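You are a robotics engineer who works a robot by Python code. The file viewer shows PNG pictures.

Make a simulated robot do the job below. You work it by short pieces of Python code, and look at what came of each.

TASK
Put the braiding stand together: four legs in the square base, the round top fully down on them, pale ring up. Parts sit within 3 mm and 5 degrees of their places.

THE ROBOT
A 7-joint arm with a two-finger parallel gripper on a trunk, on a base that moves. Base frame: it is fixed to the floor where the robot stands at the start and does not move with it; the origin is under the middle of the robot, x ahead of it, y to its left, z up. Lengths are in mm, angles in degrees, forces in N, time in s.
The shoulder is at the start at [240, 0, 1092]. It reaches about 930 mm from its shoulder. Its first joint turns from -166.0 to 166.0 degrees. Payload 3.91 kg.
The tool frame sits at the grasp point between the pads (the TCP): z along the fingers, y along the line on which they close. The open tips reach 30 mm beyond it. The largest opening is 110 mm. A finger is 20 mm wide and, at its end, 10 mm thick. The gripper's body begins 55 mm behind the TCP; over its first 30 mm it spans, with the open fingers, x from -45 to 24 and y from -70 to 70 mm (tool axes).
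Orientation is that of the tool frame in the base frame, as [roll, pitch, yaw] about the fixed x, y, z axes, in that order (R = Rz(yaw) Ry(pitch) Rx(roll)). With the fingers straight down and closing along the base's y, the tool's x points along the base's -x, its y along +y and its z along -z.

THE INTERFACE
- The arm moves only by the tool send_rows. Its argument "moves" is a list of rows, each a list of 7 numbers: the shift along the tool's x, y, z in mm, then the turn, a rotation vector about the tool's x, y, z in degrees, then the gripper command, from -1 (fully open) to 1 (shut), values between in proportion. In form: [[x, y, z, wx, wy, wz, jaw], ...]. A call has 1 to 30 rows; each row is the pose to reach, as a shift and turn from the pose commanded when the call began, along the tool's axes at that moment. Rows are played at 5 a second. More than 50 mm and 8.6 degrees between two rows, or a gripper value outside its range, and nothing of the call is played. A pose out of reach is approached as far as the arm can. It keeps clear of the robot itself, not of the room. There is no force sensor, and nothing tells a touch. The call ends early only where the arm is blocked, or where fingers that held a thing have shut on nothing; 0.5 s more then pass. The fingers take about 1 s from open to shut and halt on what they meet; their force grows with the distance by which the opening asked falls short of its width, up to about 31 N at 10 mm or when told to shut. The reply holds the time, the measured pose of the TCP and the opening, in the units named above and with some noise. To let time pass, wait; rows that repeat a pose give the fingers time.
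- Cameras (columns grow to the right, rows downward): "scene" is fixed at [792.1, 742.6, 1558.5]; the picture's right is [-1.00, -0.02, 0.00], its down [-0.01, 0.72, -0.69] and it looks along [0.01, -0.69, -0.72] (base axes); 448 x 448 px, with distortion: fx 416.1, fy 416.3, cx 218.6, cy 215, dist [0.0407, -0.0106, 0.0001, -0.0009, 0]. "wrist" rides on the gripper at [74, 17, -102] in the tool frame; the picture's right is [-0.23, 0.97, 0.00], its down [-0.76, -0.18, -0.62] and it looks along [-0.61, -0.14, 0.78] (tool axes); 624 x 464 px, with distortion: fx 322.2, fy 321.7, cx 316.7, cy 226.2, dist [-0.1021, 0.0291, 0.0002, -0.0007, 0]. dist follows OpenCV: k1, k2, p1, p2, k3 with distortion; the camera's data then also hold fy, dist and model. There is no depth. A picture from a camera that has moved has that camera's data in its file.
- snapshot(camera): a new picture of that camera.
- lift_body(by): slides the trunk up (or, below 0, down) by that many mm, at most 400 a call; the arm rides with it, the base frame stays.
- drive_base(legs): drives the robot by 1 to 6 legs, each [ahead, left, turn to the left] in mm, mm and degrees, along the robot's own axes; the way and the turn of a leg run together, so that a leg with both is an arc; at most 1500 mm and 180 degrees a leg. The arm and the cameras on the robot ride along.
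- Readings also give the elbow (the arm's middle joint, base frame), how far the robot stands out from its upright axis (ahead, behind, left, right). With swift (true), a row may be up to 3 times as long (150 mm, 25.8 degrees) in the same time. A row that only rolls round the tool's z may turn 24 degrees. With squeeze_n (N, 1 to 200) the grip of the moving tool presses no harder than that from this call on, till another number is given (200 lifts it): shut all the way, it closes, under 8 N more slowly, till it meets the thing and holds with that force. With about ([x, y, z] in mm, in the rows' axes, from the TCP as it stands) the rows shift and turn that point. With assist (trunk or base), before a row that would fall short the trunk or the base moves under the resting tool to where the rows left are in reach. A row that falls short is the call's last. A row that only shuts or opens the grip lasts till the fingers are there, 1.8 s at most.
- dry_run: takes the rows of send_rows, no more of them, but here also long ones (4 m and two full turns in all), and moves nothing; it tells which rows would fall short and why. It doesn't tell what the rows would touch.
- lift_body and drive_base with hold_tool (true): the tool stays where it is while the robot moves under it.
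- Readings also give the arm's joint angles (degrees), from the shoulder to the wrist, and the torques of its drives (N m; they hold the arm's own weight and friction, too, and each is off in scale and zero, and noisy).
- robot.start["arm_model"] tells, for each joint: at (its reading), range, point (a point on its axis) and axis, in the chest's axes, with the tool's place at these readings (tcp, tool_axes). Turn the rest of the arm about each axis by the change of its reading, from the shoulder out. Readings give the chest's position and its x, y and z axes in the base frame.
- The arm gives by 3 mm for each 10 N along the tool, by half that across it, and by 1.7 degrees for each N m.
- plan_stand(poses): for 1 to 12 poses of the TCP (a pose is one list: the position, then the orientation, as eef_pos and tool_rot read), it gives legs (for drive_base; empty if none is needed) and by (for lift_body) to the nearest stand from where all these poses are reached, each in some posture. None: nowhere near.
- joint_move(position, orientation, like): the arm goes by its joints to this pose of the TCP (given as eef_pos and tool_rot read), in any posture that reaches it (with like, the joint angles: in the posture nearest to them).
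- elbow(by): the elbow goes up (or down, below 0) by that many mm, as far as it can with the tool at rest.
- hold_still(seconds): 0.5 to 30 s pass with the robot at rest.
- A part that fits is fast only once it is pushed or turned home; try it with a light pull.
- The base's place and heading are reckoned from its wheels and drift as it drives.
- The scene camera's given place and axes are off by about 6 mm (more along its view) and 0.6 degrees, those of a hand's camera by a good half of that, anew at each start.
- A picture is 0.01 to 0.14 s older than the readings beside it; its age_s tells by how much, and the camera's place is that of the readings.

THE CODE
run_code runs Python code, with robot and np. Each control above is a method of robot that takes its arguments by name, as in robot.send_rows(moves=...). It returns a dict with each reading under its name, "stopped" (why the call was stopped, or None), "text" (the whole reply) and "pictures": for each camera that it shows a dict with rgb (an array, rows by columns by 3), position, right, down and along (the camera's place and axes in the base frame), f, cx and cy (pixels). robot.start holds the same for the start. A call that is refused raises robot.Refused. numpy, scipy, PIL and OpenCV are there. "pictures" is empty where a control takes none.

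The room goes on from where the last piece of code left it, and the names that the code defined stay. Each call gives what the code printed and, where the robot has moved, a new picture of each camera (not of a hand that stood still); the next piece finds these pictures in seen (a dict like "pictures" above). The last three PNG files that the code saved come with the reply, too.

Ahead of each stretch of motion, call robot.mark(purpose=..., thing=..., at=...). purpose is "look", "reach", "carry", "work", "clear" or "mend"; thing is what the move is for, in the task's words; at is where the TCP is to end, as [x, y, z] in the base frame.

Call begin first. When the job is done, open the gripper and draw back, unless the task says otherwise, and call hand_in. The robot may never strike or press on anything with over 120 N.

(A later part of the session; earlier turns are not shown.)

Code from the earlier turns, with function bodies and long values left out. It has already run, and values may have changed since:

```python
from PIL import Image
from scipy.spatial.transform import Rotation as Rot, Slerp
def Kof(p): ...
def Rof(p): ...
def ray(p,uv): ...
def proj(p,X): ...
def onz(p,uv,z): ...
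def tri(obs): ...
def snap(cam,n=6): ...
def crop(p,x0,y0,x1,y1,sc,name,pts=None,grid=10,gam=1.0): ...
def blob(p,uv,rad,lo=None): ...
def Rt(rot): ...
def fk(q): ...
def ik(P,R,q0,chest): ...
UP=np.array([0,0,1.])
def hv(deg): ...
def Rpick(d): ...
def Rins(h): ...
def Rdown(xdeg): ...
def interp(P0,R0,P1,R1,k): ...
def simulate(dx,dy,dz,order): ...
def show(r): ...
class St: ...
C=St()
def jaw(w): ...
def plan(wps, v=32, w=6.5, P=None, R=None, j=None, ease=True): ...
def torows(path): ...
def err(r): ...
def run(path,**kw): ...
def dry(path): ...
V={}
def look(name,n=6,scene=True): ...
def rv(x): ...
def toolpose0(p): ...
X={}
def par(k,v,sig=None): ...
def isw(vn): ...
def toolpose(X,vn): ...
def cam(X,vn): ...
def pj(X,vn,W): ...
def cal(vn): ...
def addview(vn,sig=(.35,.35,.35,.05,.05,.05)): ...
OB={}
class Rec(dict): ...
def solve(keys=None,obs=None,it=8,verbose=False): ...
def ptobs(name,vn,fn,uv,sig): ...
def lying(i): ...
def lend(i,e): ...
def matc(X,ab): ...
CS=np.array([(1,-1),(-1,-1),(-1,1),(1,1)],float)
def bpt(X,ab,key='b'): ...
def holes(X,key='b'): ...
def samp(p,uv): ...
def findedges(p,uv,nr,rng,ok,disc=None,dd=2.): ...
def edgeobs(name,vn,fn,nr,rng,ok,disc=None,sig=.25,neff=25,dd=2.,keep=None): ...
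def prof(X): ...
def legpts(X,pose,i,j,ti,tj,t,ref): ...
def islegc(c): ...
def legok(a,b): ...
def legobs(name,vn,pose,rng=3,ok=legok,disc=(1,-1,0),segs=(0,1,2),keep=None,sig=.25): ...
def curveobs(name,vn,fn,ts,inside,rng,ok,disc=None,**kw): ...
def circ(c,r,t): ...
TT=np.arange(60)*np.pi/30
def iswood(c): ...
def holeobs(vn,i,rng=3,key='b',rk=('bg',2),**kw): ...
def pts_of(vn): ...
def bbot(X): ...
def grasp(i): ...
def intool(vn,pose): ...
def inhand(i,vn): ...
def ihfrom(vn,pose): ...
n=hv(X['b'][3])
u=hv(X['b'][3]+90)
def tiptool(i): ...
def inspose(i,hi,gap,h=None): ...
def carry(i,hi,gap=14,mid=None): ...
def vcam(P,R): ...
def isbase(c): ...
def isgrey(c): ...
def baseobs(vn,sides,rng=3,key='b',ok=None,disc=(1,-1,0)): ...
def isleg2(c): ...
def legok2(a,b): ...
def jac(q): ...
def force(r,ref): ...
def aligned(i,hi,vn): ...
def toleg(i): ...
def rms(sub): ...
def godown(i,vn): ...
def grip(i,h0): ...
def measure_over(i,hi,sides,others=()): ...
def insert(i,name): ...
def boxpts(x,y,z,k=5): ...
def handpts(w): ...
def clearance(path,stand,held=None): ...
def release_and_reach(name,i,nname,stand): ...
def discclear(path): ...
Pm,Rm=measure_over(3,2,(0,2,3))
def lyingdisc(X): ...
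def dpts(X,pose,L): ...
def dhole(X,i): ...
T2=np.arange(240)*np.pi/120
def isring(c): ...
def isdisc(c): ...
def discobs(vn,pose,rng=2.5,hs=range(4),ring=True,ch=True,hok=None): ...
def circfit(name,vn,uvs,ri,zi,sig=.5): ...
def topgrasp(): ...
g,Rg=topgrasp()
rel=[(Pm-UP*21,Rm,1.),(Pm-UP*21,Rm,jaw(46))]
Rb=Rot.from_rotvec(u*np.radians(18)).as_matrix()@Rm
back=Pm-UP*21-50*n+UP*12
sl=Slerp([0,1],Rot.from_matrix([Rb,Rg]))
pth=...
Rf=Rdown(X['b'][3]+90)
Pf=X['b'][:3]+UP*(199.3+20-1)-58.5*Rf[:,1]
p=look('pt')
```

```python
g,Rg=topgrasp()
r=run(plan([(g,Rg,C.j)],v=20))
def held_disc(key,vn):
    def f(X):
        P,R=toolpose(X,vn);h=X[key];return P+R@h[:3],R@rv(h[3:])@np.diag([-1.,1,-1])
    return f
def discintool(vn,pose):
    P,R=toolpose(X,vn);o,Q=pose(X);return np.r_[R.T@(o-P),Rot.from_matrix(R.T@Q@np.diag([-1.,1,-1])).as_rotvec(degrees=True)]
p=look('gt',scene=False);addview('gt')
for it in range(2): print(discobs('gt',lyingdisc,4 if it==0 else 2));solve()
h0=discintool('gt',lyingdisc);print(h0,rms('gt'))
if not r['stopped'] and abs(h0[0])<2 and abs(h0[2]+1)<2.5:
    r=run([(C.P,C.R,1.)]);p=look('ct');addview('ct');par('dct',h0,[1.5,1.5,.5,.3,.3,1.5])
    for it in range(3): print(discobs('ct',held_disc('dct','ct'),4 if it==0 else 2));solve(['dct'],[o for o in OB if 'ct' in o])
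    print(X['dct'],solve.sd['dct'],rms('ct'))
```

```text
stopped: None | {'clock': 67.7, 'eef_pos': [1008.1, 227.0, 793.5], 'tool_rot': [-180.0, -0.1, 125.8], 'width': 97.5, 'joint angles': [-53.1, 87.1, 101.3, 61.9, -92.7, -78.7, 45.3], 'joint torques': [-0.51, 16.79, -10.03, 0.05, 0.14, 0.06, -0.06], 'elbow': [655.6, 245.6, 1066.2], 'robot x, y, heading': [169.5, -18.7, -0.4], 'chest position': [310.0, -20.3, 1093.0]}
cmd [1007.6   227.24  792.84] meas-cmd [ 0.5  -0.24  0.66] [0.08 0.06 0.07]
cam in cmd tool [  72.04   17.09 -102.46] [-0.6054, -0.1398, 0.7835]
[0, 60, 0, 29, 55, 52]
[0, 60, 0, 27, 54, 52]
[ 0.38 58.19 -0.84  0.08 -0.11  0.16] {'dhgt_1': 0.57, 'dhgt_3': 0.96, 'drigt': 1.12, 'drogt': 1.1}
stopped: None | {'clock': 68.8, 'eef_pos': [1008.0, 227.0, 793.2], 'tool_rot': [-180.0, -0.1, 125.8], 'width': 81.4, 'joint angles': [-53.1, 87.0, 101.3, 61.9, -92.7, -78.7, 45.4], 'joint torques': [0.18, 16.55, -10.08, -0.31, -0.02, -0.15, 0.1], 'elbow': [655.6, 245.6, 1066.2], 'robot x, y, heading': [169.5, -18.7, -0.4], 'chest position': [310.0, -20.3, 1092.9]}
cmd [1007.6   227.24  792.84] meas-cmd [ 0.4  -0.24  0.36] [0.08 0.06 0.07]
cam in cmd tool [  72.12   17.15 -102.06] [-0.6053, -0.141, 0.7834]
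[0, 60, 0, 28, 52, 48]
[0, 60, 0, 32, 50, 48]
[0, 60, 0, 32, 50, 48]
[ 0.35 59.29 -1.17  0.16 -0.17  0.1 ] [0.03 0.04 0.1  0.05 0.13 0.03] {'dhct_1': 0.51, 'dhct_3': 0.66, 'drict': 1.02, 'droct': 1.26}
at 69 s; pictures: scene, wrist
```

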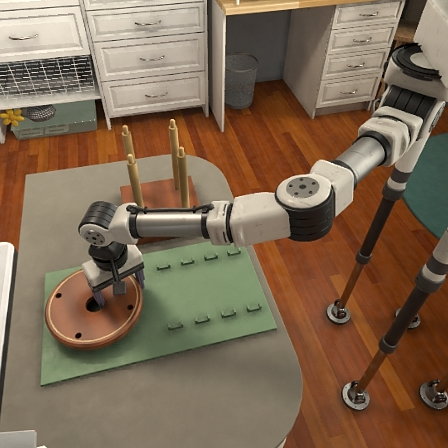

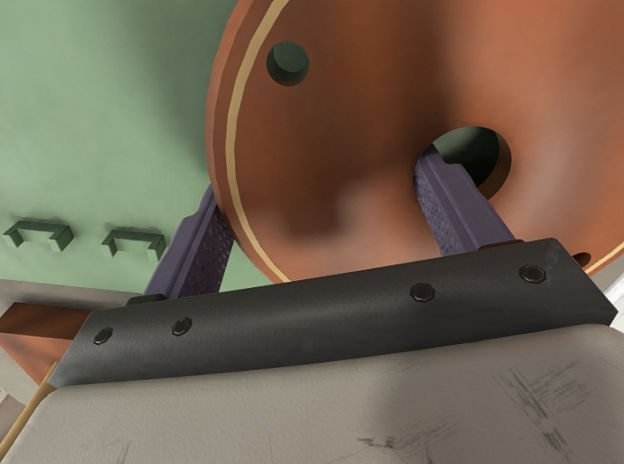

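```python
robot.mark(purpose='carry',thing='the round top',at=Pf.tolist())
ref=C.last;sl=Slerp([0,1],Rot.from_matrix([Rg,Rf]))
r=run(plan([(g+UP*50,Rg,1.),(np.array([985,165,1050.]),sl(.4).as_matrix(),1.)],v=26));print(force(r,ref))
def fitheld(vn,h0,sig=(1.5,1.5,1.5,2,2,1.5),rng=4):
    key='d'+vn;par(key,h0,sig);pose=held_disc(key,vn)
    for it in range(4):
        c=discobs(vn,pose,rng if it<2 else 2,hs=(1,3))
        if it>0: c+=discobs('s'+vn,pose,1.5,ring=False)
        solve([key,'v'+vn],[o for o in OB if o.startswith('d') and (o.endswith(vn) or vn+'_' in o)])
    o,Q=pose(X);print(c,'in hand',X[key],solve.sd[key],rms(vn));print('disc',o,'tilt',np.degrees(Q[:2,2]),'heading',np.degrees(np.arctan2(Q[1,0],Q[0,0])));return pose
p=look('u1');addview('u1');pose=fitheld('u1',X['dct'])
crop(p,150,0,624,300,2,'a.png',pts_of('u1'),grid=40)
crop(V['su1'],10,100,200,260,6,'b.png',np.vstack([pj(X,'su1',dpts(X,pose,circ(0,89.8,TT))),pj(X,'su1',dpts(X,pose,[dhole(X,i) for i in range(4)]))]))
```

```text
stopped: None | {'clock': 71.7, 'eef_pos': [984.5, 164.9, 1049.4], 'tool_rot': [180.0, -0.2, 117.6], 'width': 81.2, 'joint angles': [-55.2, 107.4, 88.1, 71.9, -105.9, -97.2, 44.4], 'joint torques': [0.79, 16.94, -12.83, -2.31, 0.12, -0.02, 0.08], 'elbow': [633.1, 240.5, 1202.0], 'robot x, y, heading': [169.4, -18.7, -0.4], 'chest position': [310.3, -20.3, 1092.8]}
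cmd [ 985.  165. 1050.] meas-cmd [-0.5 -0.1 -0.6] [0.18 0.09 0.05]
[5.34 0.6  2.97]
cam in cmd tool [  72.36   15.87 -103.1 ] [-0.6036, -0.1415, 0.7847]
[33, 32, 22, 25, 0, 56, 47, 48] in hand [ 0.26 59.21 -0.87  0.14 -0.53  0.04] [0.04 0.04 0.12 0.04 0.13 0.03] {'dhu1_1': 0.79, 'dhu1_3': 1.44, 'driu1': 0.97, 'drou1': 1.02, 'dhsu1_1': 1.1, 'dhsu1_2': 0.63, 'dhsu1_3': 0.63}
disc [1036.22  191.69 1050.71] tilt [-0.01  0.33] heading -62.45629640067405
at 72 s; pictures: scene, wrist, a.png, b.png
```

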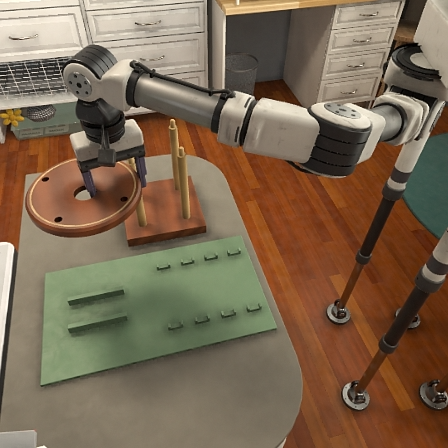

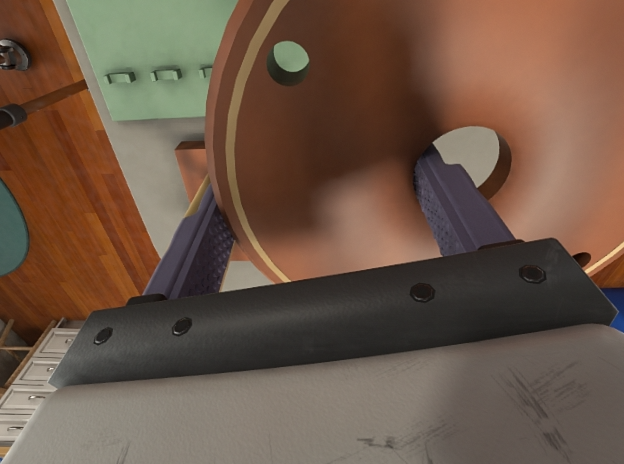

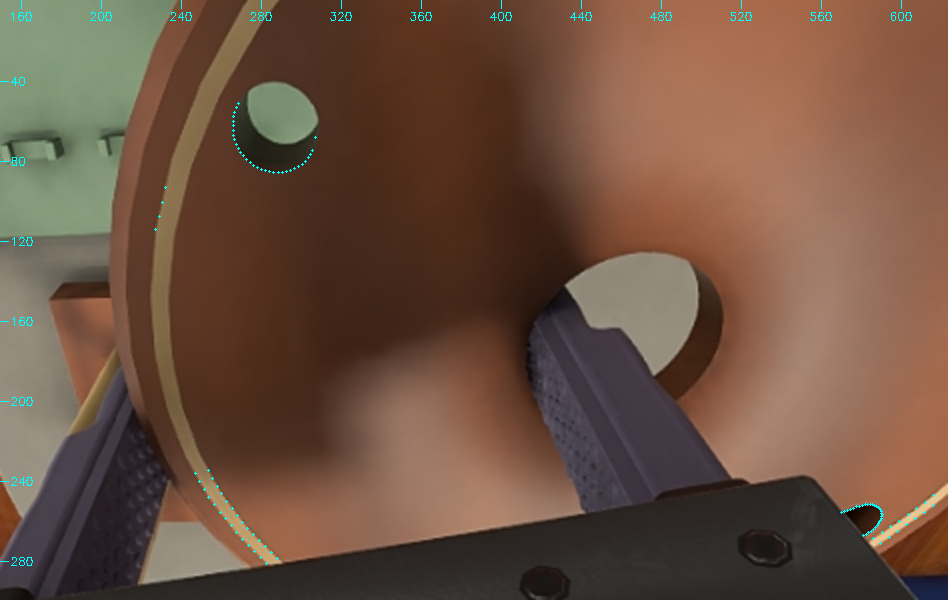

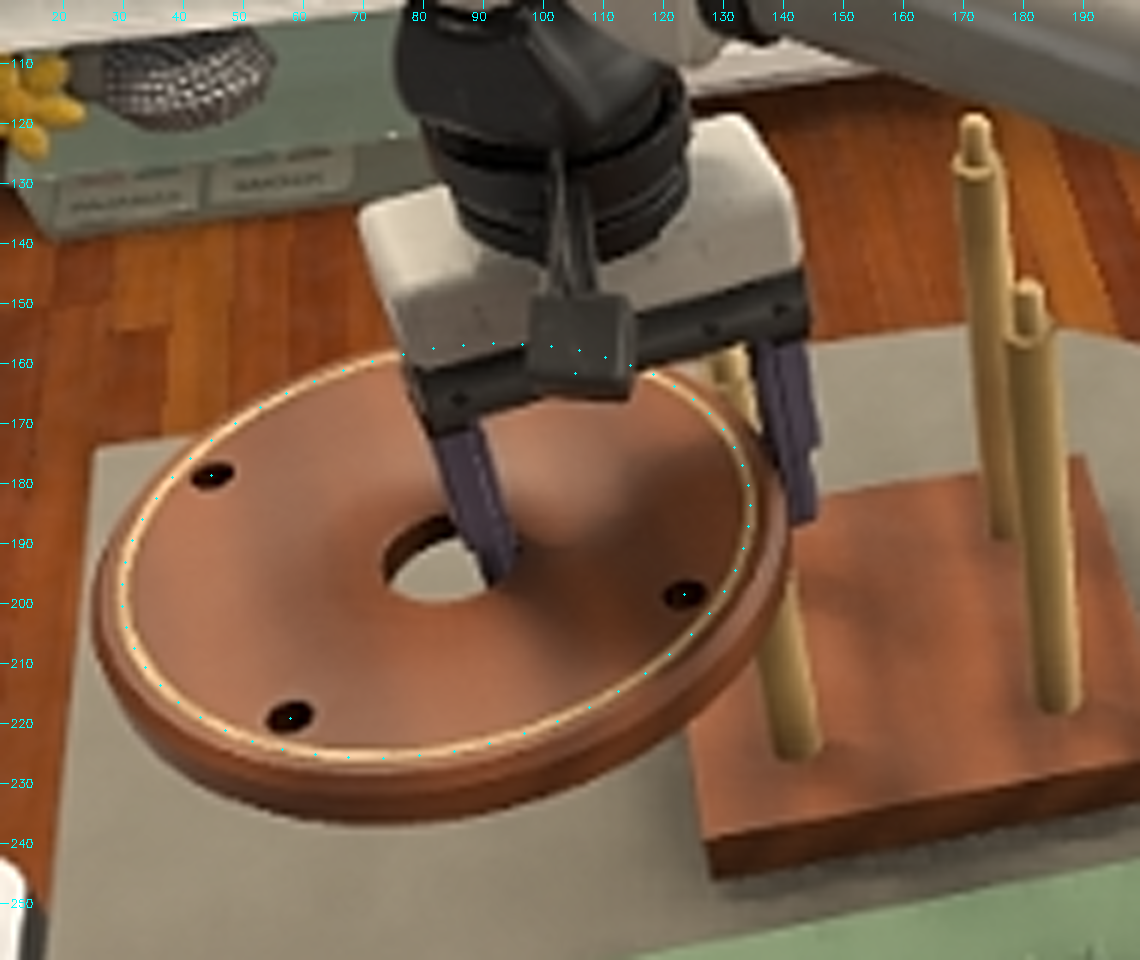

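```python
Bf=np.mean([X['b'],X['b2'],X['b3']],0);ZT=Bf[2]+X['lg'][0]-X['lg'][3];print(Bf,ZT)
def toppose(vn,pose,gain=1.):
    # command that puts the underside of the top level with the tenon ends
    o,Q=pose(X);Qd=rv([0,0,Bf[3]-90]);D=Rot.from_rotvec(gain*Rot.from_matrix(Qd@Q.T).as_rotvec()).as_matrix();P,R=V[vn]['cmd']
    return np.r_[Bf[:2],ZT+20.05]+D@(P-o),D@R
X['du1'][4]=-.35
Pt,Rtp=toppose('u1',pose);print(Pt)
pth=plan([(Pt+UP*32,Rtp,1.),(Pt+UP*5,Rtp,1.)],v=22)
for P,R,j in pth: print(P)
assert clearance([(P,R,jaw(82)) for P,R,j in pth],range(4))>8
r=run(pth)
def isring(c): return c[0]>95 and c[1]>.74*c[0] and c[2]<.7*c[0] and c[0]>c[1]+8
p=look('u2');addview('u2');pose=fitheld('u2',X['du1'],sig=(1,1,1,.5,.5,1))
print('hole - tenon',(dpts(X,pose,[dhole(X,i)-UP*20 for i in (3,0,1,2)])-holes(X)-UP*219))
tp=holes(X)[2]+UP*219
crop(p,255,25,325,100,12,'a.png',np.vstack([pj(X,'u2',circ(tp,4,TT)),pj(X,'u2',circ(tp-UP*2,6,TT))]),gam=.6)
crop(V['su2'],85,90,220,250,7,'b.png')
```

```text
[951.84 -47.84 774.92  15.29] 993.9193023909563
[ 896.12  -63.04 1013.11]
[ 978.36  147.97 1050.  ]
[ 967.13  119.16 1049.97]
[ 954.15   85.86 1049.9 ]
[ 942.38   55.65 1049.78]
[ 931.85   28.64 1049.58]
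[ 922.61    4.92 1049.3 ]
[ 914.68  -15.42 1048.92]
[ 908.11  -32.29 1048.43]
[ 902.93  -45.57 1047.82]
[ 899.18  -55.19 1047.08]
[ 896.9   -61.05 1046.18]
[ 896.12  -63.04 1045.12]
[ 896.12  -63.04 1030.43]
[ 896.12  -63.04 1018.11]
clearance to standing legs (np.float64(14.9), 5) lowest 988.0
stopped: None | {'clock': 74.8, 'eef_pos': [896.8, -64.3, 1016.4], 'tool_rot': [179.8, 0.1, 105.6], 'width': 81.2, 'joint angles': [-48.7, 108.4, 85.2, 102.9, -108.8, -90.2, 19.3], 'joint torques': [-1.02, 12.82, -13.33, -2.86, 0.28, 0.06, -0.01], 'elbow': [659.3, 209.8, 1210.1], 'robot x, y, heading': [169.5, -18.7, -0.4], 'chest position': [310.4, -20.3, 1092.8]}
cmd [ 896.12  -63.04 1018.11] meas-cmd [ 0.68 -1.26 -1.71] [-0.2  -0.12  0.3 ]
cam in cmd tool [  73.07   17.56 -100.99] [-0.6119, -0.1377, 0.7789]
[60, 32, 55, 52, 37, 57, 60, 57] in hand [ 0.33 59.3  -1.09  0.19 -0.26  0.09] [0.03 0.04 0.09 0.05 0.1  0.03] {'dhu2_1': 0.59, 'dhu2_3': 0.69, 'driu2': 0.98, 'drou2': 1.14, 'dhsu2_0': 1.14, 'dhsu2_1': 0.96, 'dhsu2_2': 0.66, 'dhsu2_3': 0.67}
disc [ 953.38  -48.33 1018.38] tilt [-0.13  0.39] heading -74.50573236924365
hole - tenon [[ 1.65 -0.45  4.88]
 [ 1.75 -0.83  4.84]
 [ 1.37 -0.94  4.03]
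 [ 1.27 -0.56  4.07]]
at 75 s; pictures: scene, wrist, a.png, b.png
```

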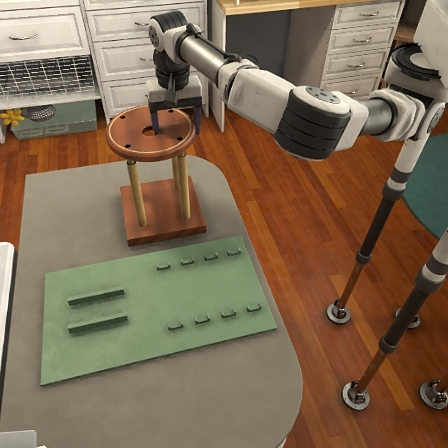

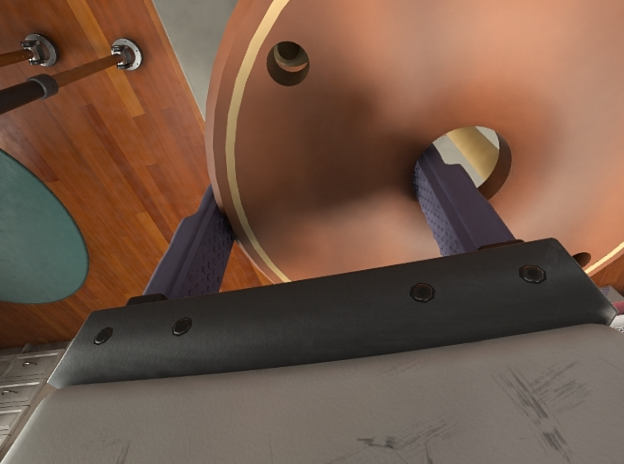

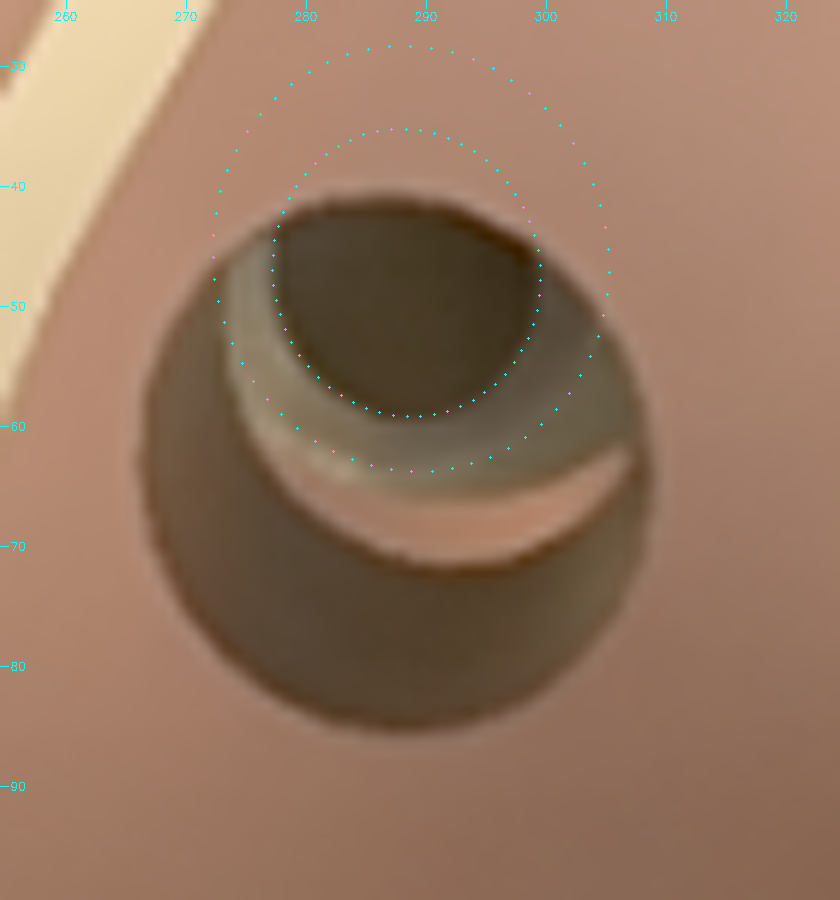

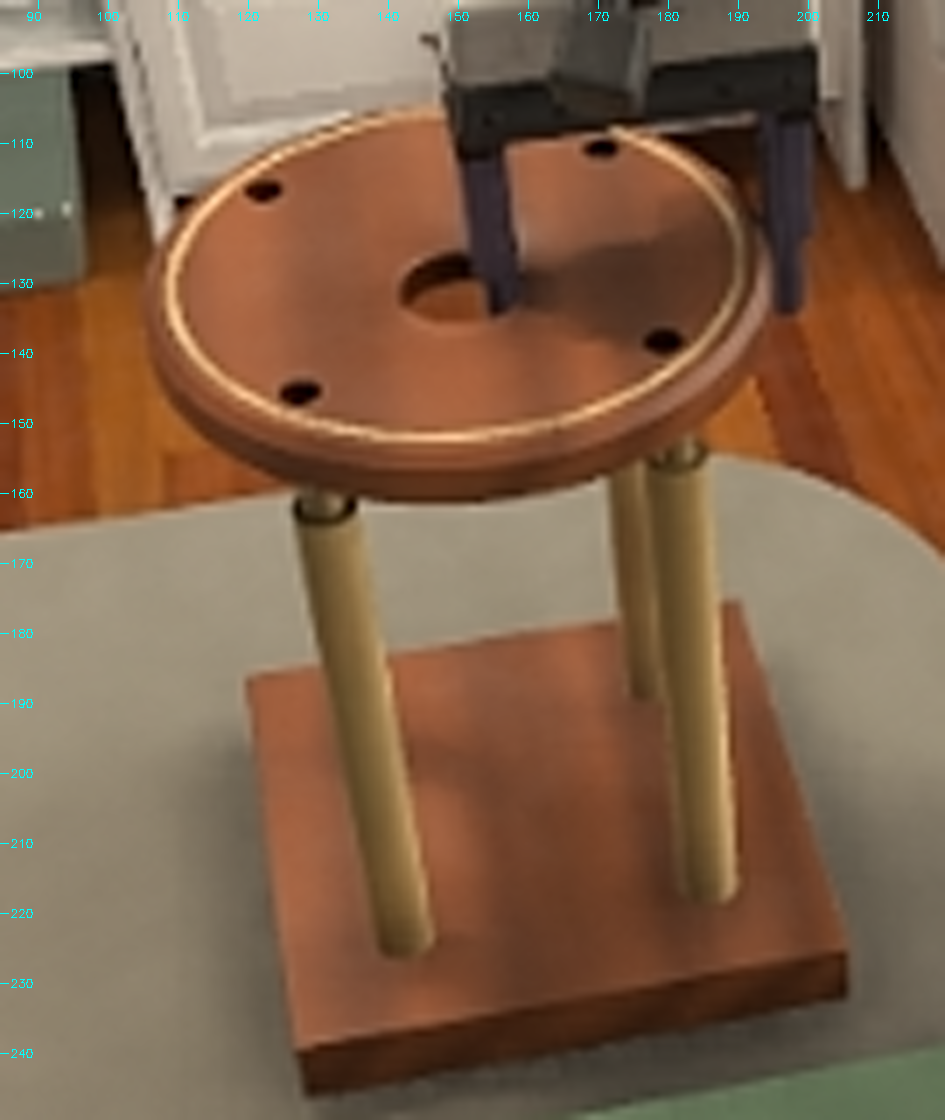

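```python
Pt,Rtp=toppose('u2',pose,.7);ref=C.last;print(Pt)
r=run([(Pt+UP*z,Rtp,1.) for z in (3,1,-1,-3,-7)]);F=force(r,ref);print('F',F)
p=look('u3');addview('u3');pose=fitheld('u3',X['du2'],sig=(1,1,1,1,1,1))
print('hole - tenon',(dpts(X,pose,[dhole(X,i)-UP*20 for i in (3,0,1,2)])-holes(X)-UP*219))
crop(p,255,25,325,100,8,'a.png',np.vstack([pj(X,'u3',circ(tp,4,TT))]),gam=.6)
crop(V['su3'],85,90,220,250,6,'b.png')
```

```text
[ 894.55  -62.41 1013.73]
stopped: None | {'clock': 76.3, 'eef_pos': [894.8, -62.8, 1006.1], 'tool_rot': [-179.9, -0.4, 105.1], 'width': 81.2, 'joint angles': [-48.6, 108.4, 86.6, 103.5, -108.5, -89.3, 19.7], 'joint torques': [0.49, 13.13, -13.49, -2.46, 0.29, 0.05, -0.03], 'elbow': [663.3, 210.2, 1204.4], 'robot x, y, heading': [169.5, -18.7, -0.4], 'chest position': [309.7, -19.9, 1091.5]}
cmd [ 894.55  -62.41 1006.73] meas-cmd [ 0.25 -0.39 -0.63] [-0.07  0.22 -0.05]
F [-0.13 -2.27  0.1 ]
cam in cmd tool [  72.84   18.25 -101.71] [-0.6075, -0.1462, 0.7807]
[60, 32, 54, 51, 39, 56, 60, 59] in hand [ 0.32 59.29 -1.04  0.18 -0.3   0.09] [0.03 0.04 0.09 0.05 0.11 0.03] {'dhu3_1': 0.54, 'dhu3_3': 0.72, 'driu3': 0.91, 'drou3': 1.13, 'dhsu3_0': 0.89, 'dhsu3_1': 0.8, 'dhsu3_2': 0.75, 'dhsu3_3': 0.95}
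disc [ 951.84  -47.57 1007.33] tilt [0.27 0.02] heading -75.06020272941126
hole - tenon [[-0.4  -0.23 -6.9 ]
 [-0.58  0.43 -6.39]
 [ 0.08  0.61 -6.28]
 [ 0.26 -0.05 -6.79]]
at 76 s; pictures: scene, wrist, a.png, b.png
```

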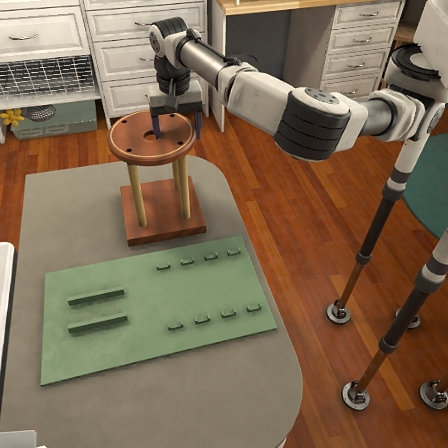

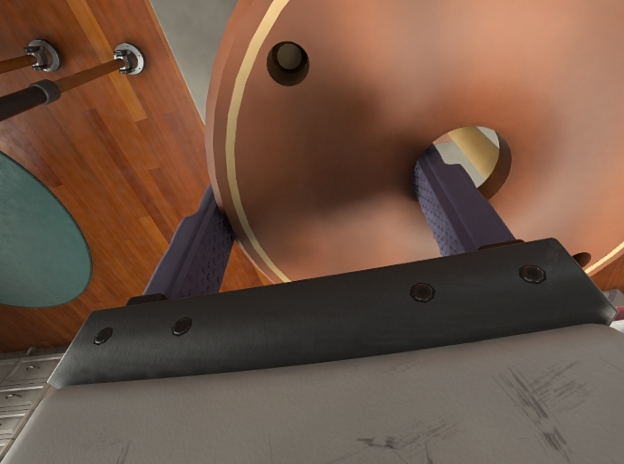

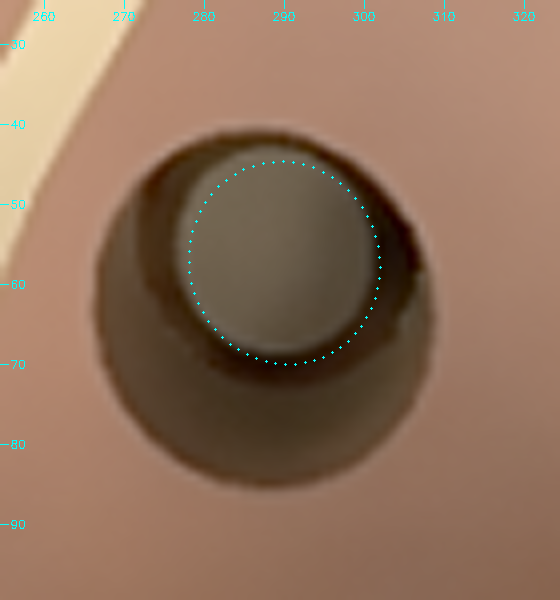

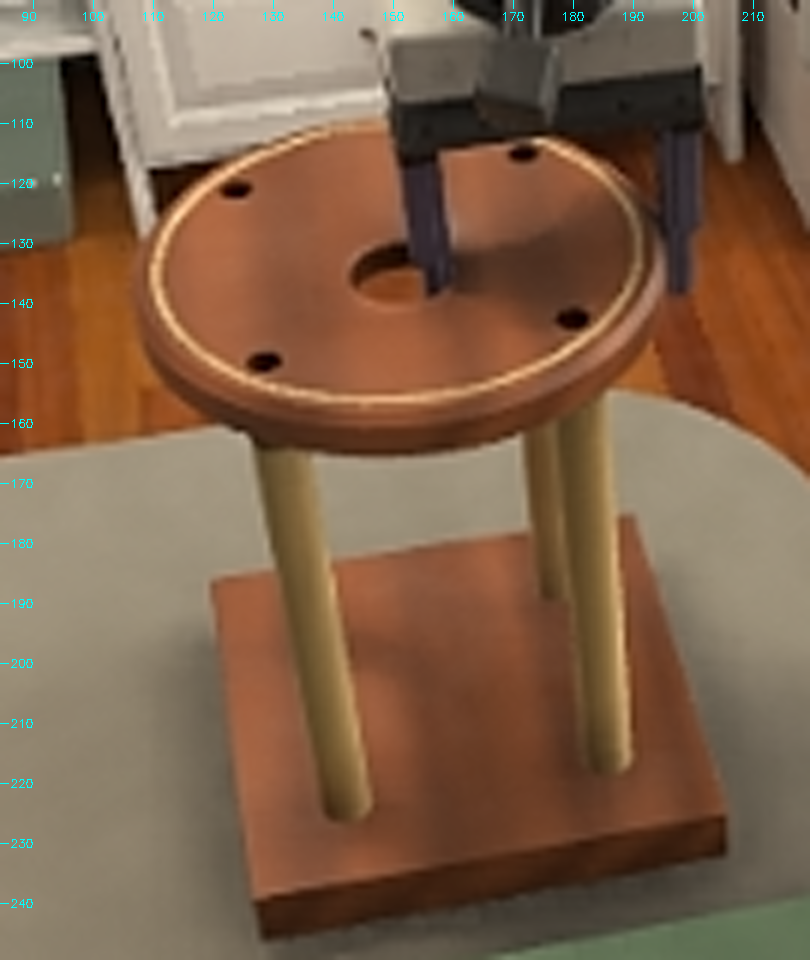

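```python
robot.mark(purpose='work',thing='the round top',at=(Pt-UP*20).tolist())
r=run([(Pt+UP*z,Rtp,1.) for z in (-11,-16,-20,-22.5,-24.5)]);F=force(r,ref);print('F',F)
p=look('u4');addview('u4')
def fitseated(vn,h0):
    key='d'+vn;par(key,h0,(1,1,1,1,1,1));pose=held_disc(key,vn)
    for it in range(3):
        c=discobs(vn,pose,3,hs=())
        solve([key,'v'+vn],[o for o in OB if o.startswith('d') and o.endswith(vn)])
    o,Q=pose(X);print(c,'in hand',X[key],rms(vn));print('disc',o,'tilt',np.degrees(Q[:2,2]));return pose
pose=fitseated('u4',X['du3']);print('expected z',ZT-X['lg'][5]+20.05)
crop(p,255,25,325,100,8,'a.png',gam=.8)
crop(V['su4'],85,90,220,250,6,'b.png')
```

```text
stopped: None | {'clock': 77.5, 'eef_pos': [893.4, -63.5, 994.9], 'tool_rot': [179.9, 0.0, 105.2], 'width': 81.2, 'joint angles': [-48.7, 107.1, 87.4, 104.2, -107.1, -88.4, 19.2], 'joint torques': [0.33, 10.14, -7.53, -0.53, 0.31, -0.11, -0.01], 'elbow': [663.8, 215.9, 1200.0], 'robot x, y, heading': [169.5, -18.7, -0.4], 'chest position': [308.6, -20.8, 1092.2]}
cmd [894.55 -62.41 989.23] meas-cmd [-1.15 -1.09  5.67] [-0.41 -0.08  0.05]
F [ -1.7   -1.16 -13.26]
cam in cmd tool [  73.6    17.53 -107.61] [-0.6119, -0.1413, 0.7782]
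[56, 51] in hand [ 0.11 58.99 -0.77 -0.07 -0.56  0.09] {'driu4': 0.81, 'drou4': 0.83}
disc [951.16 -48.05 996.04] tilt [-0.32  0.47]
expected z 994.2549569167194
at 77 s; pictures: scene, wrist, a.png, b.png
```

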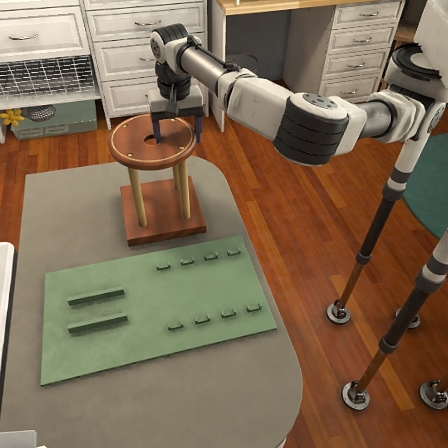

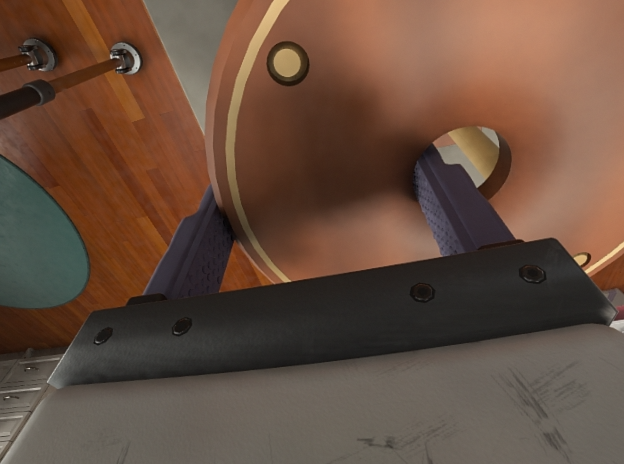

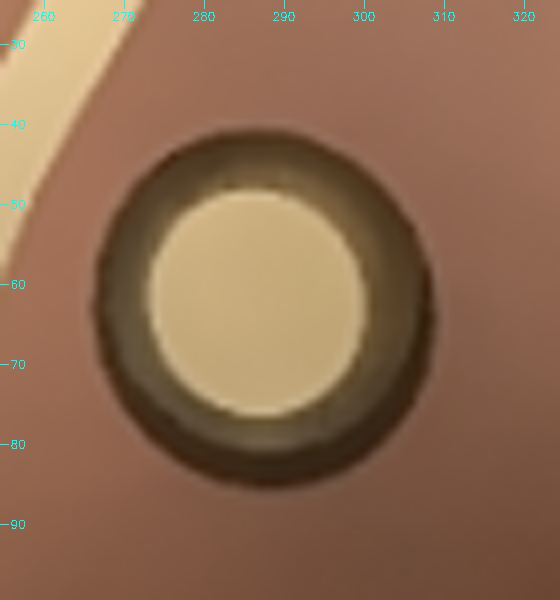

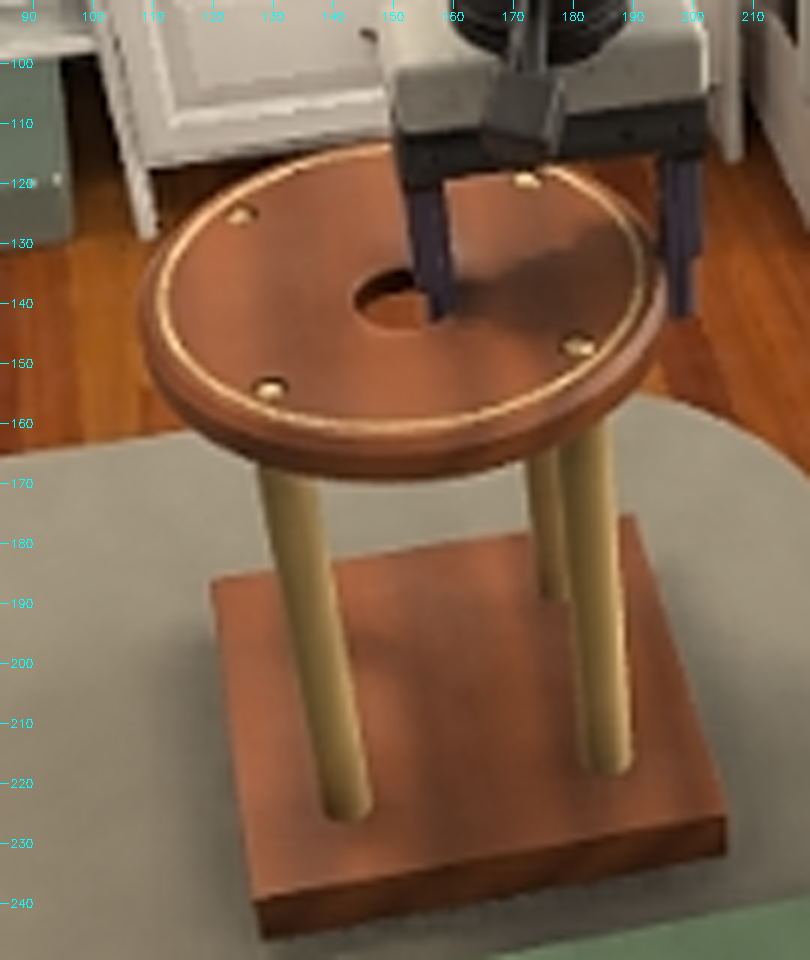

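```python
c=X['t'][:3].copy();pts=[]
for b in (-38,-28,28,38):
    for a_ in (-56,56):
        for h in (0,20): pts.append(np.r_[c[:2],X['mat'][2]+h]+a_*hv(X['mat'][3])+b*hv(X['mat'][3]+90))
Sx=snap('scene',12)
crop(Sx,60,280,135,342,14,'a.png',pj(X,'su4',np.array(pts)),gam=.7)
# rim outline in a side view for two candidate thicknesses
pts=[pj(X,'k1',circ(c+UP*dz,rr,T2)) for dz,rr in [(-20,99.8),(-22,97.8),(-4.2,99.8)]]
crop(V['k1'],455,45,600,150,8,'b.png',np.vstack(pts),gam=.6)
o,Q=pose(X);hc=dpts(X,pose,dhole(X,1))[0]
for d_ in (0,1,2,3,4): print(d_,pj(X,'u4',hc-UP*d_))
crop(V['u4'],562,240,602,275,14,'c.png')
```

```text
0 [[286.81  64.41]]
1 [[287.06  63.73]]
2 [[287.29  63.05]]
3 [[287.53  62.39]]
4 [[287.76  61.74]]
at 77 s; pictures: a.png, b.png, c.png
```

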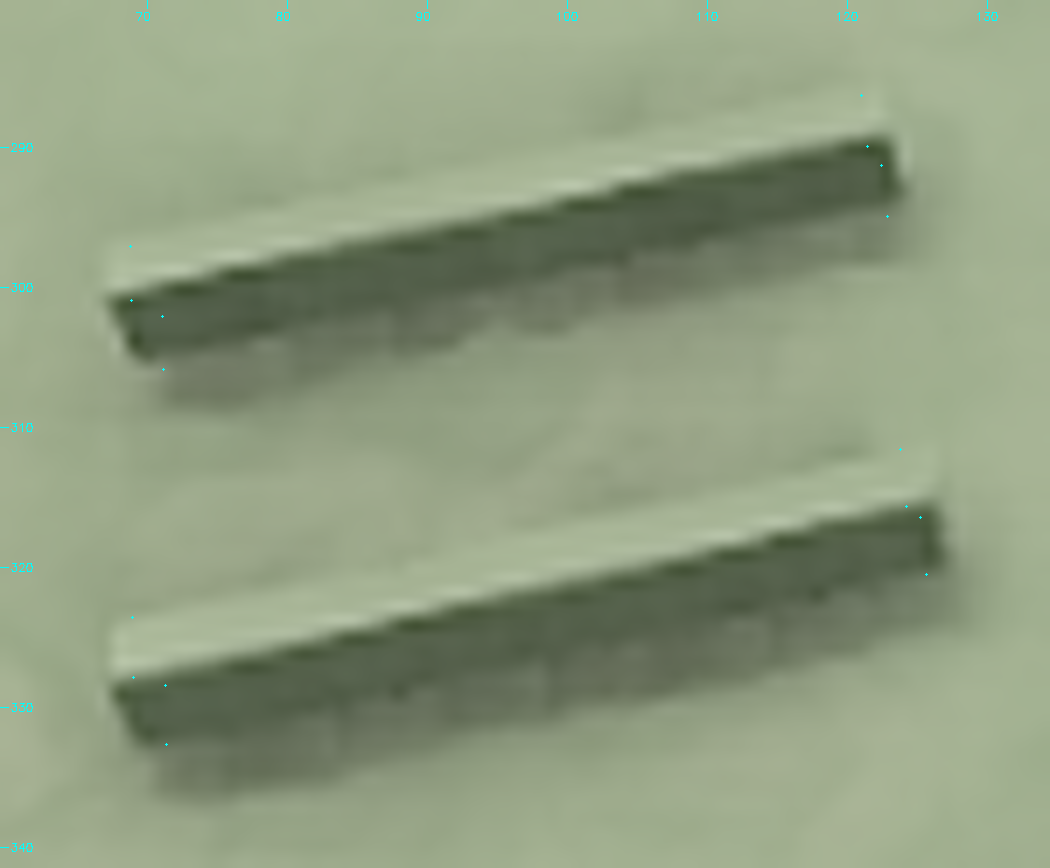

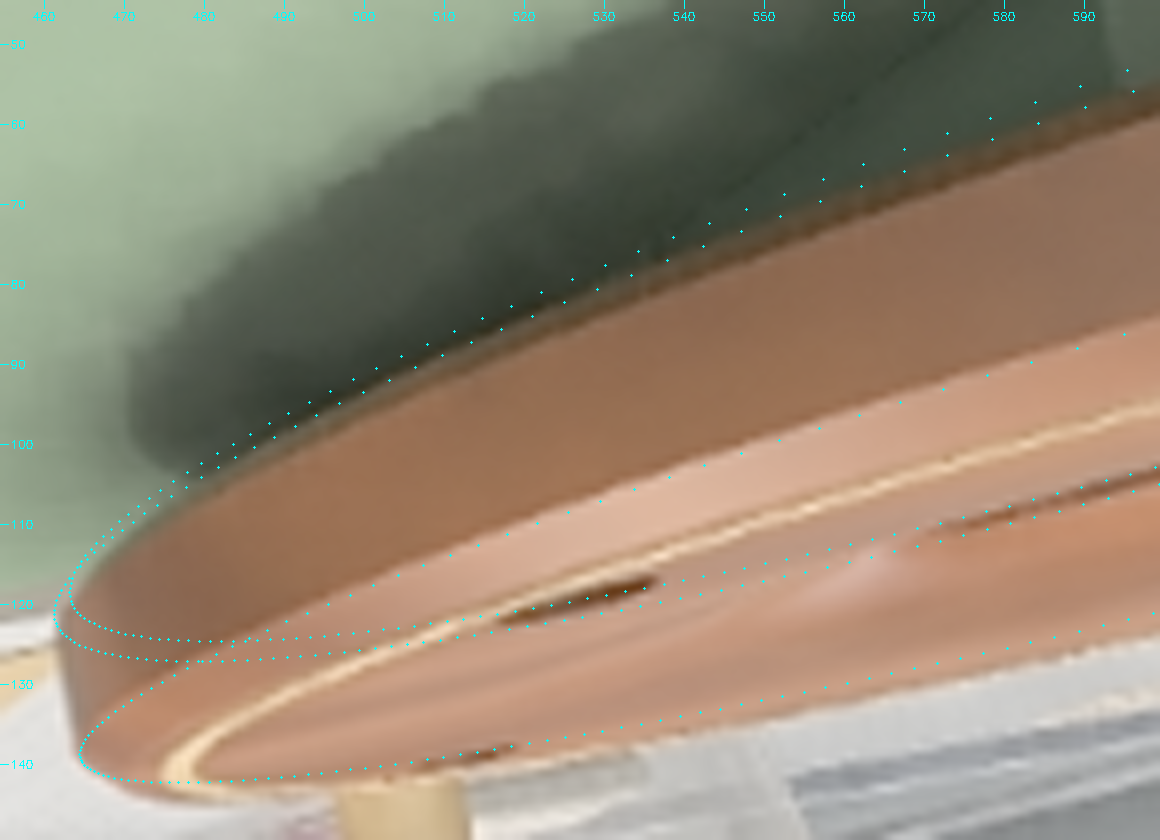

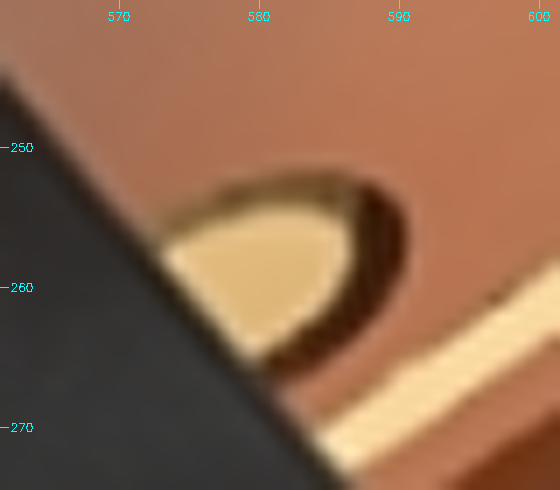

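```python
up1=Pt+UP*85
robot.mark(purpose='clear',thing='the round top',at=up1.tolist())
r=run([(Pt-UP*20,Rtp,1.),(Pt-UP*20,Rtp,jaw(97))])
assert r['width']>93
r=run(plan([(up1,Rtp,jaw(97))],v=24))
p=look('z1',n=10);addview('z1')
par('df',[*Bf[:2],994.5,0,0,Bf[3]-90],[5,5,5,3,3,3])
def findisc(X): d=X['df'];return d[:3],rv([d[3],d[4],0])@rv([0,0,d[5]])
for it in range(3):
    c=discobs('z1',findisc,3,hs=());solve(['df','vz1'],['driz1','droz1'])
print(c,X['df'],solve.sd['df'],rms('z1'),'base',Bf)
hs=dpts(X,findisc,[dhole(X,i) for i in range(4)]);uv=pj(X,'z1',hs);print(uv)
ims=[crop(p,int(a)-18,max(0,int(b)-18),int(a)+18,max(0,int(b)-18)+36,9,None) for a,b in uv if 18<a<605 and 0<b<400]
Image.fromarray(np.hstack(ims)).save('a.png')
ideal=np.r_[Bf[:2],ZT-X['lg'][5]+20.05]
crop(V['sz1'],95,100,220,255,7,'b.png',np.vstack([pj(X,'sz1',circ(ideal,89.8,TT)),pj(X,'sz1',holes(X)+UP*219),pj(X,'sz1',bpt(X,CS*100))]))
```

```text
stopped: None | {'clock': 78.6, 'eef_pos': [894.9, -62.4, 994.1], 'tool_rot': [179.8, -0.4, 105.2], 'width': 97.1, 'joint angles': [-48.7, 107.1, 87.4, 104.2, -107.0, -88.5, 19.1], 'joint torques': [-0.34, 11.99, -11.88, -2.03, 0.07, -0.09, 0.08], 'elbow': [663.8, 215.9, 1200.0], 'robot x, y, heading': [169.5, -18.7, -0.4], 'chest position': [309.9, -19.5, 1092.0]}
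cmd [894.55 -62.41 993.73] meas-cmd [0.35 0.01 0.37] [ 0.01 -0.07  0.05]
stopped: None | {'clock': 80.3, 'eef_pos': [893.8, -63.2, 1098.5], 'tool_rot': [179.8, -0.4, 105.2], 'width': 97.1, 'joint angles': [-47.9, 113.1, 78.4, 97.0, -114.3, -98.1, 21.7], 'joint torques': [0.22, 12.0, -11.01, -3.23, 0.1, -0.08, 0.02], 'elbow': [656.9, 201.3, 1239.8], 'robot x, y, heading': [169.5, -18.7, -0.4], 'chest position': [309.3, -21.1, 1093.3]}
cmd [ 894.55  -62.41 1098.73] meas-cmd [-0.75 -0.79 -0.23] [ 0.01 -0.07  0.05]
cam in cmd tool [  73.75   17.98 -102.5 ] [-0.6071, -0.1441, 0.7814]
[151, 150] [951.54 -46.95 996.67   0.1    0.06 -74.71] [0.38 0.43 0.39 0.24 0.22 3.  ] {'driz1': 0.59, 'droz1': 0.49} base [951.84 -47.84 774.92  15.29]
[[338.96 190.58]
 [300.67  27.36]
 [502.95 -21.11]
 [489.4  161.39]]
at 80 s; pictures: scene, wrist, a.png, b.png
```

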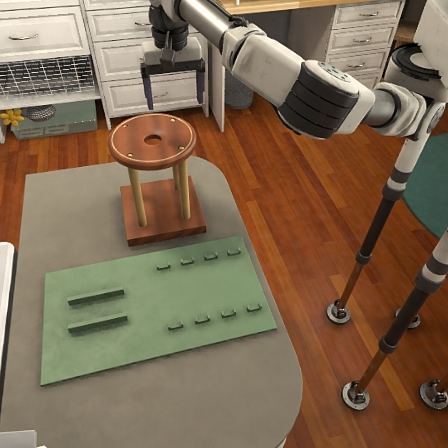

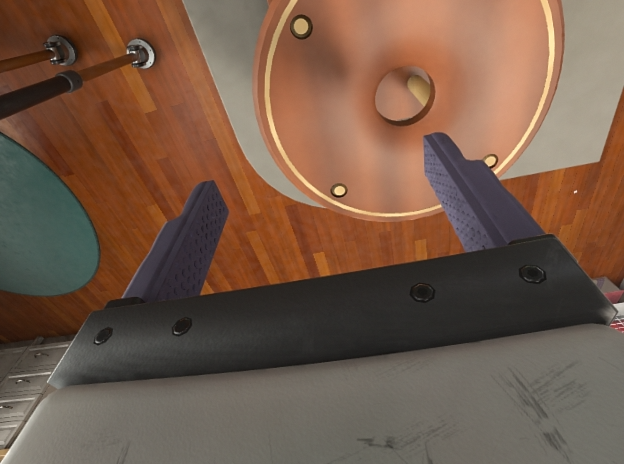

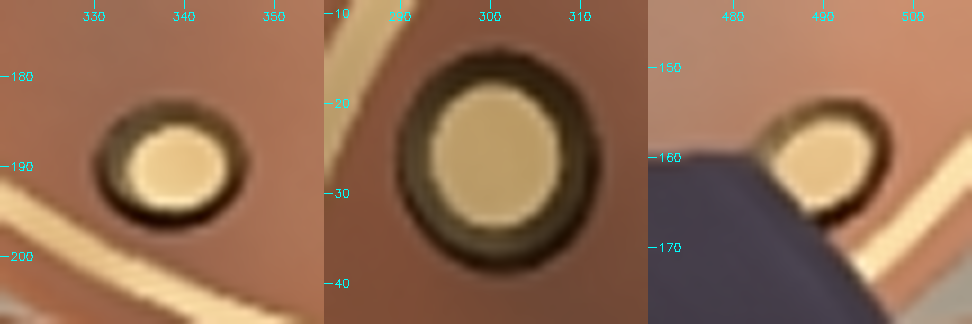

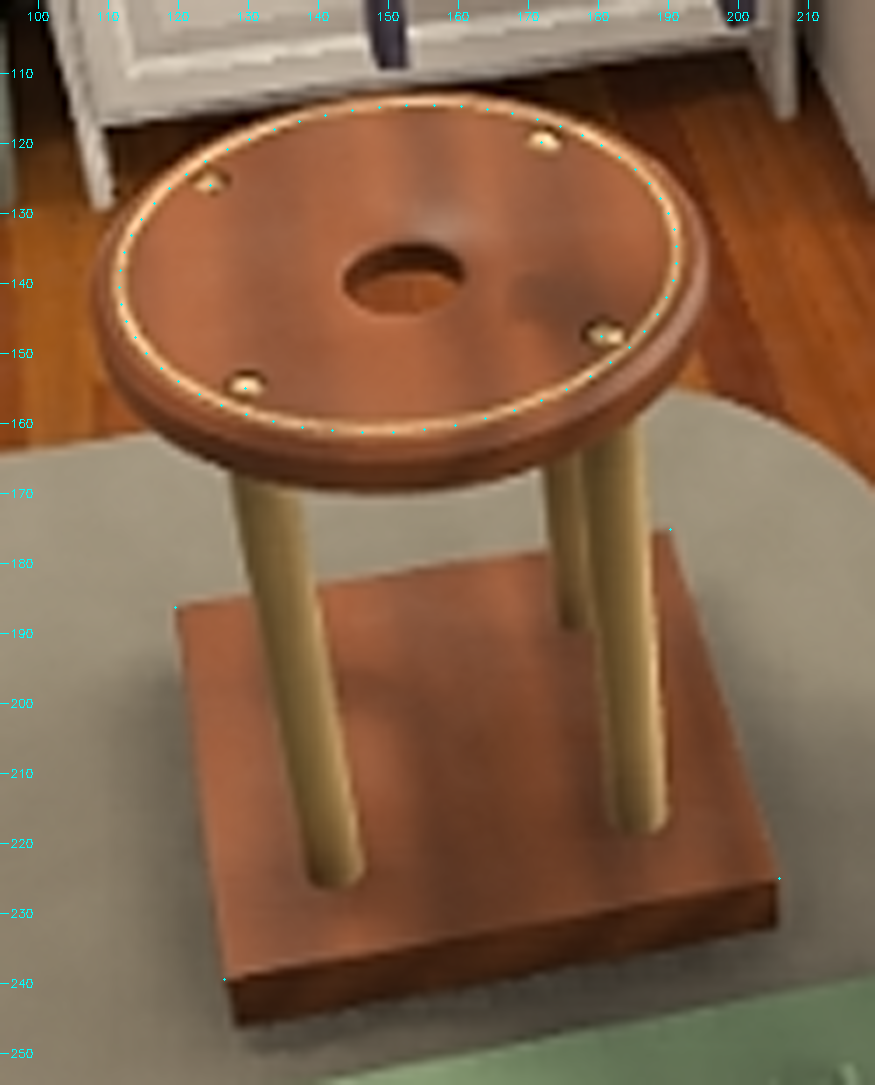

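```python
end=C.P+np.array([-120,30,5.])
pth=plan([(end,C.R,-1.)],v=30);assert 'every row' in dry(pth)['text']
robot.mark(purpose='clear',thing='the braiding stand',at=end.tolist())
r=run(pth);V['send']=snap('scene',10)
print('change in the stand area',np.abs(V['send']['rgb']-V['sz1']['rgb'])[113:250,105:210].mean())
par('be',Bf,[3,3,.05,2])
for it in range(2): baseobs('send',(0,1,3),2,'be');solve(['be'],[o for o in OB if 'send' in o])
print('base moved',X['be']-X['b'])
crop(V['send'],95,100,220,255,6,'a.png')
```

```text
every row is in reach
stopped: None | {'clock': 81.9, 'eef_pos': [774.5, -33.7, 1104.1], 'tool_rot': [179.7, -0.4, 105.2], 'width': 110.1, 'joint angles': [-65.0, 112.7, 66.8, 119.6, -121.0, -97.6, 13.5], 'joint torques': [0.06, 9.0, -9.86, -4.13, 0.01, -0.09, 0.02], 'elbow': [579.6, 261.3, 1245.0], 'robot x, y, heading': [169.5, -18.7, -0.4], 'chest position': [309.9, -20.8, 1093.1]}
cmd [ 774.55  -32.41 1103.73] meas-cmd [-0.05 -1.29  0.37] [ 0.03 -0.17  0.04]
change in the stand area 1.0888309581740236
base moved [-0.06 -0.27  0.   -0.  ]
at 82 s; pictures: scene, wrist, a.png
```

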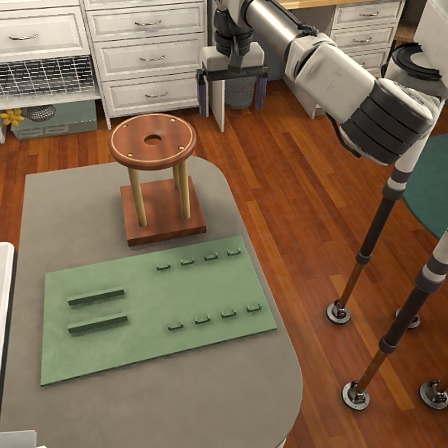

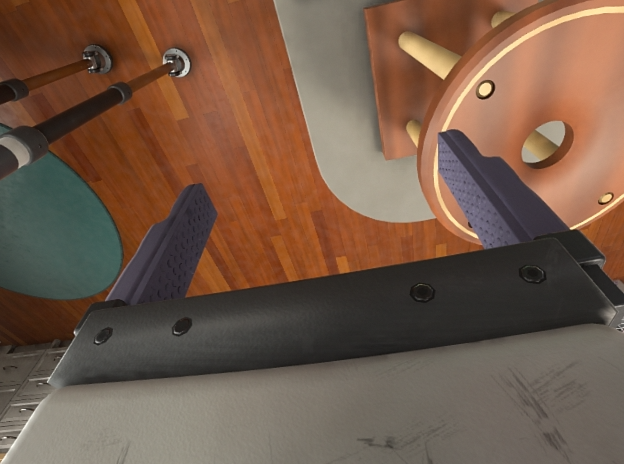

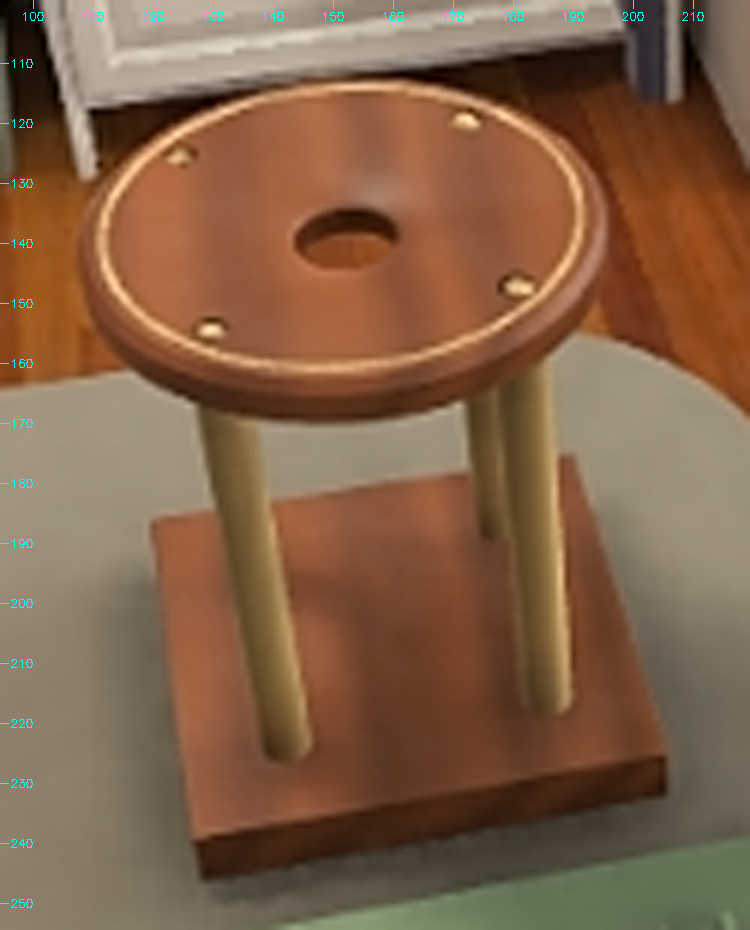

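Request:
hand_in()

```text
Handed in.
```

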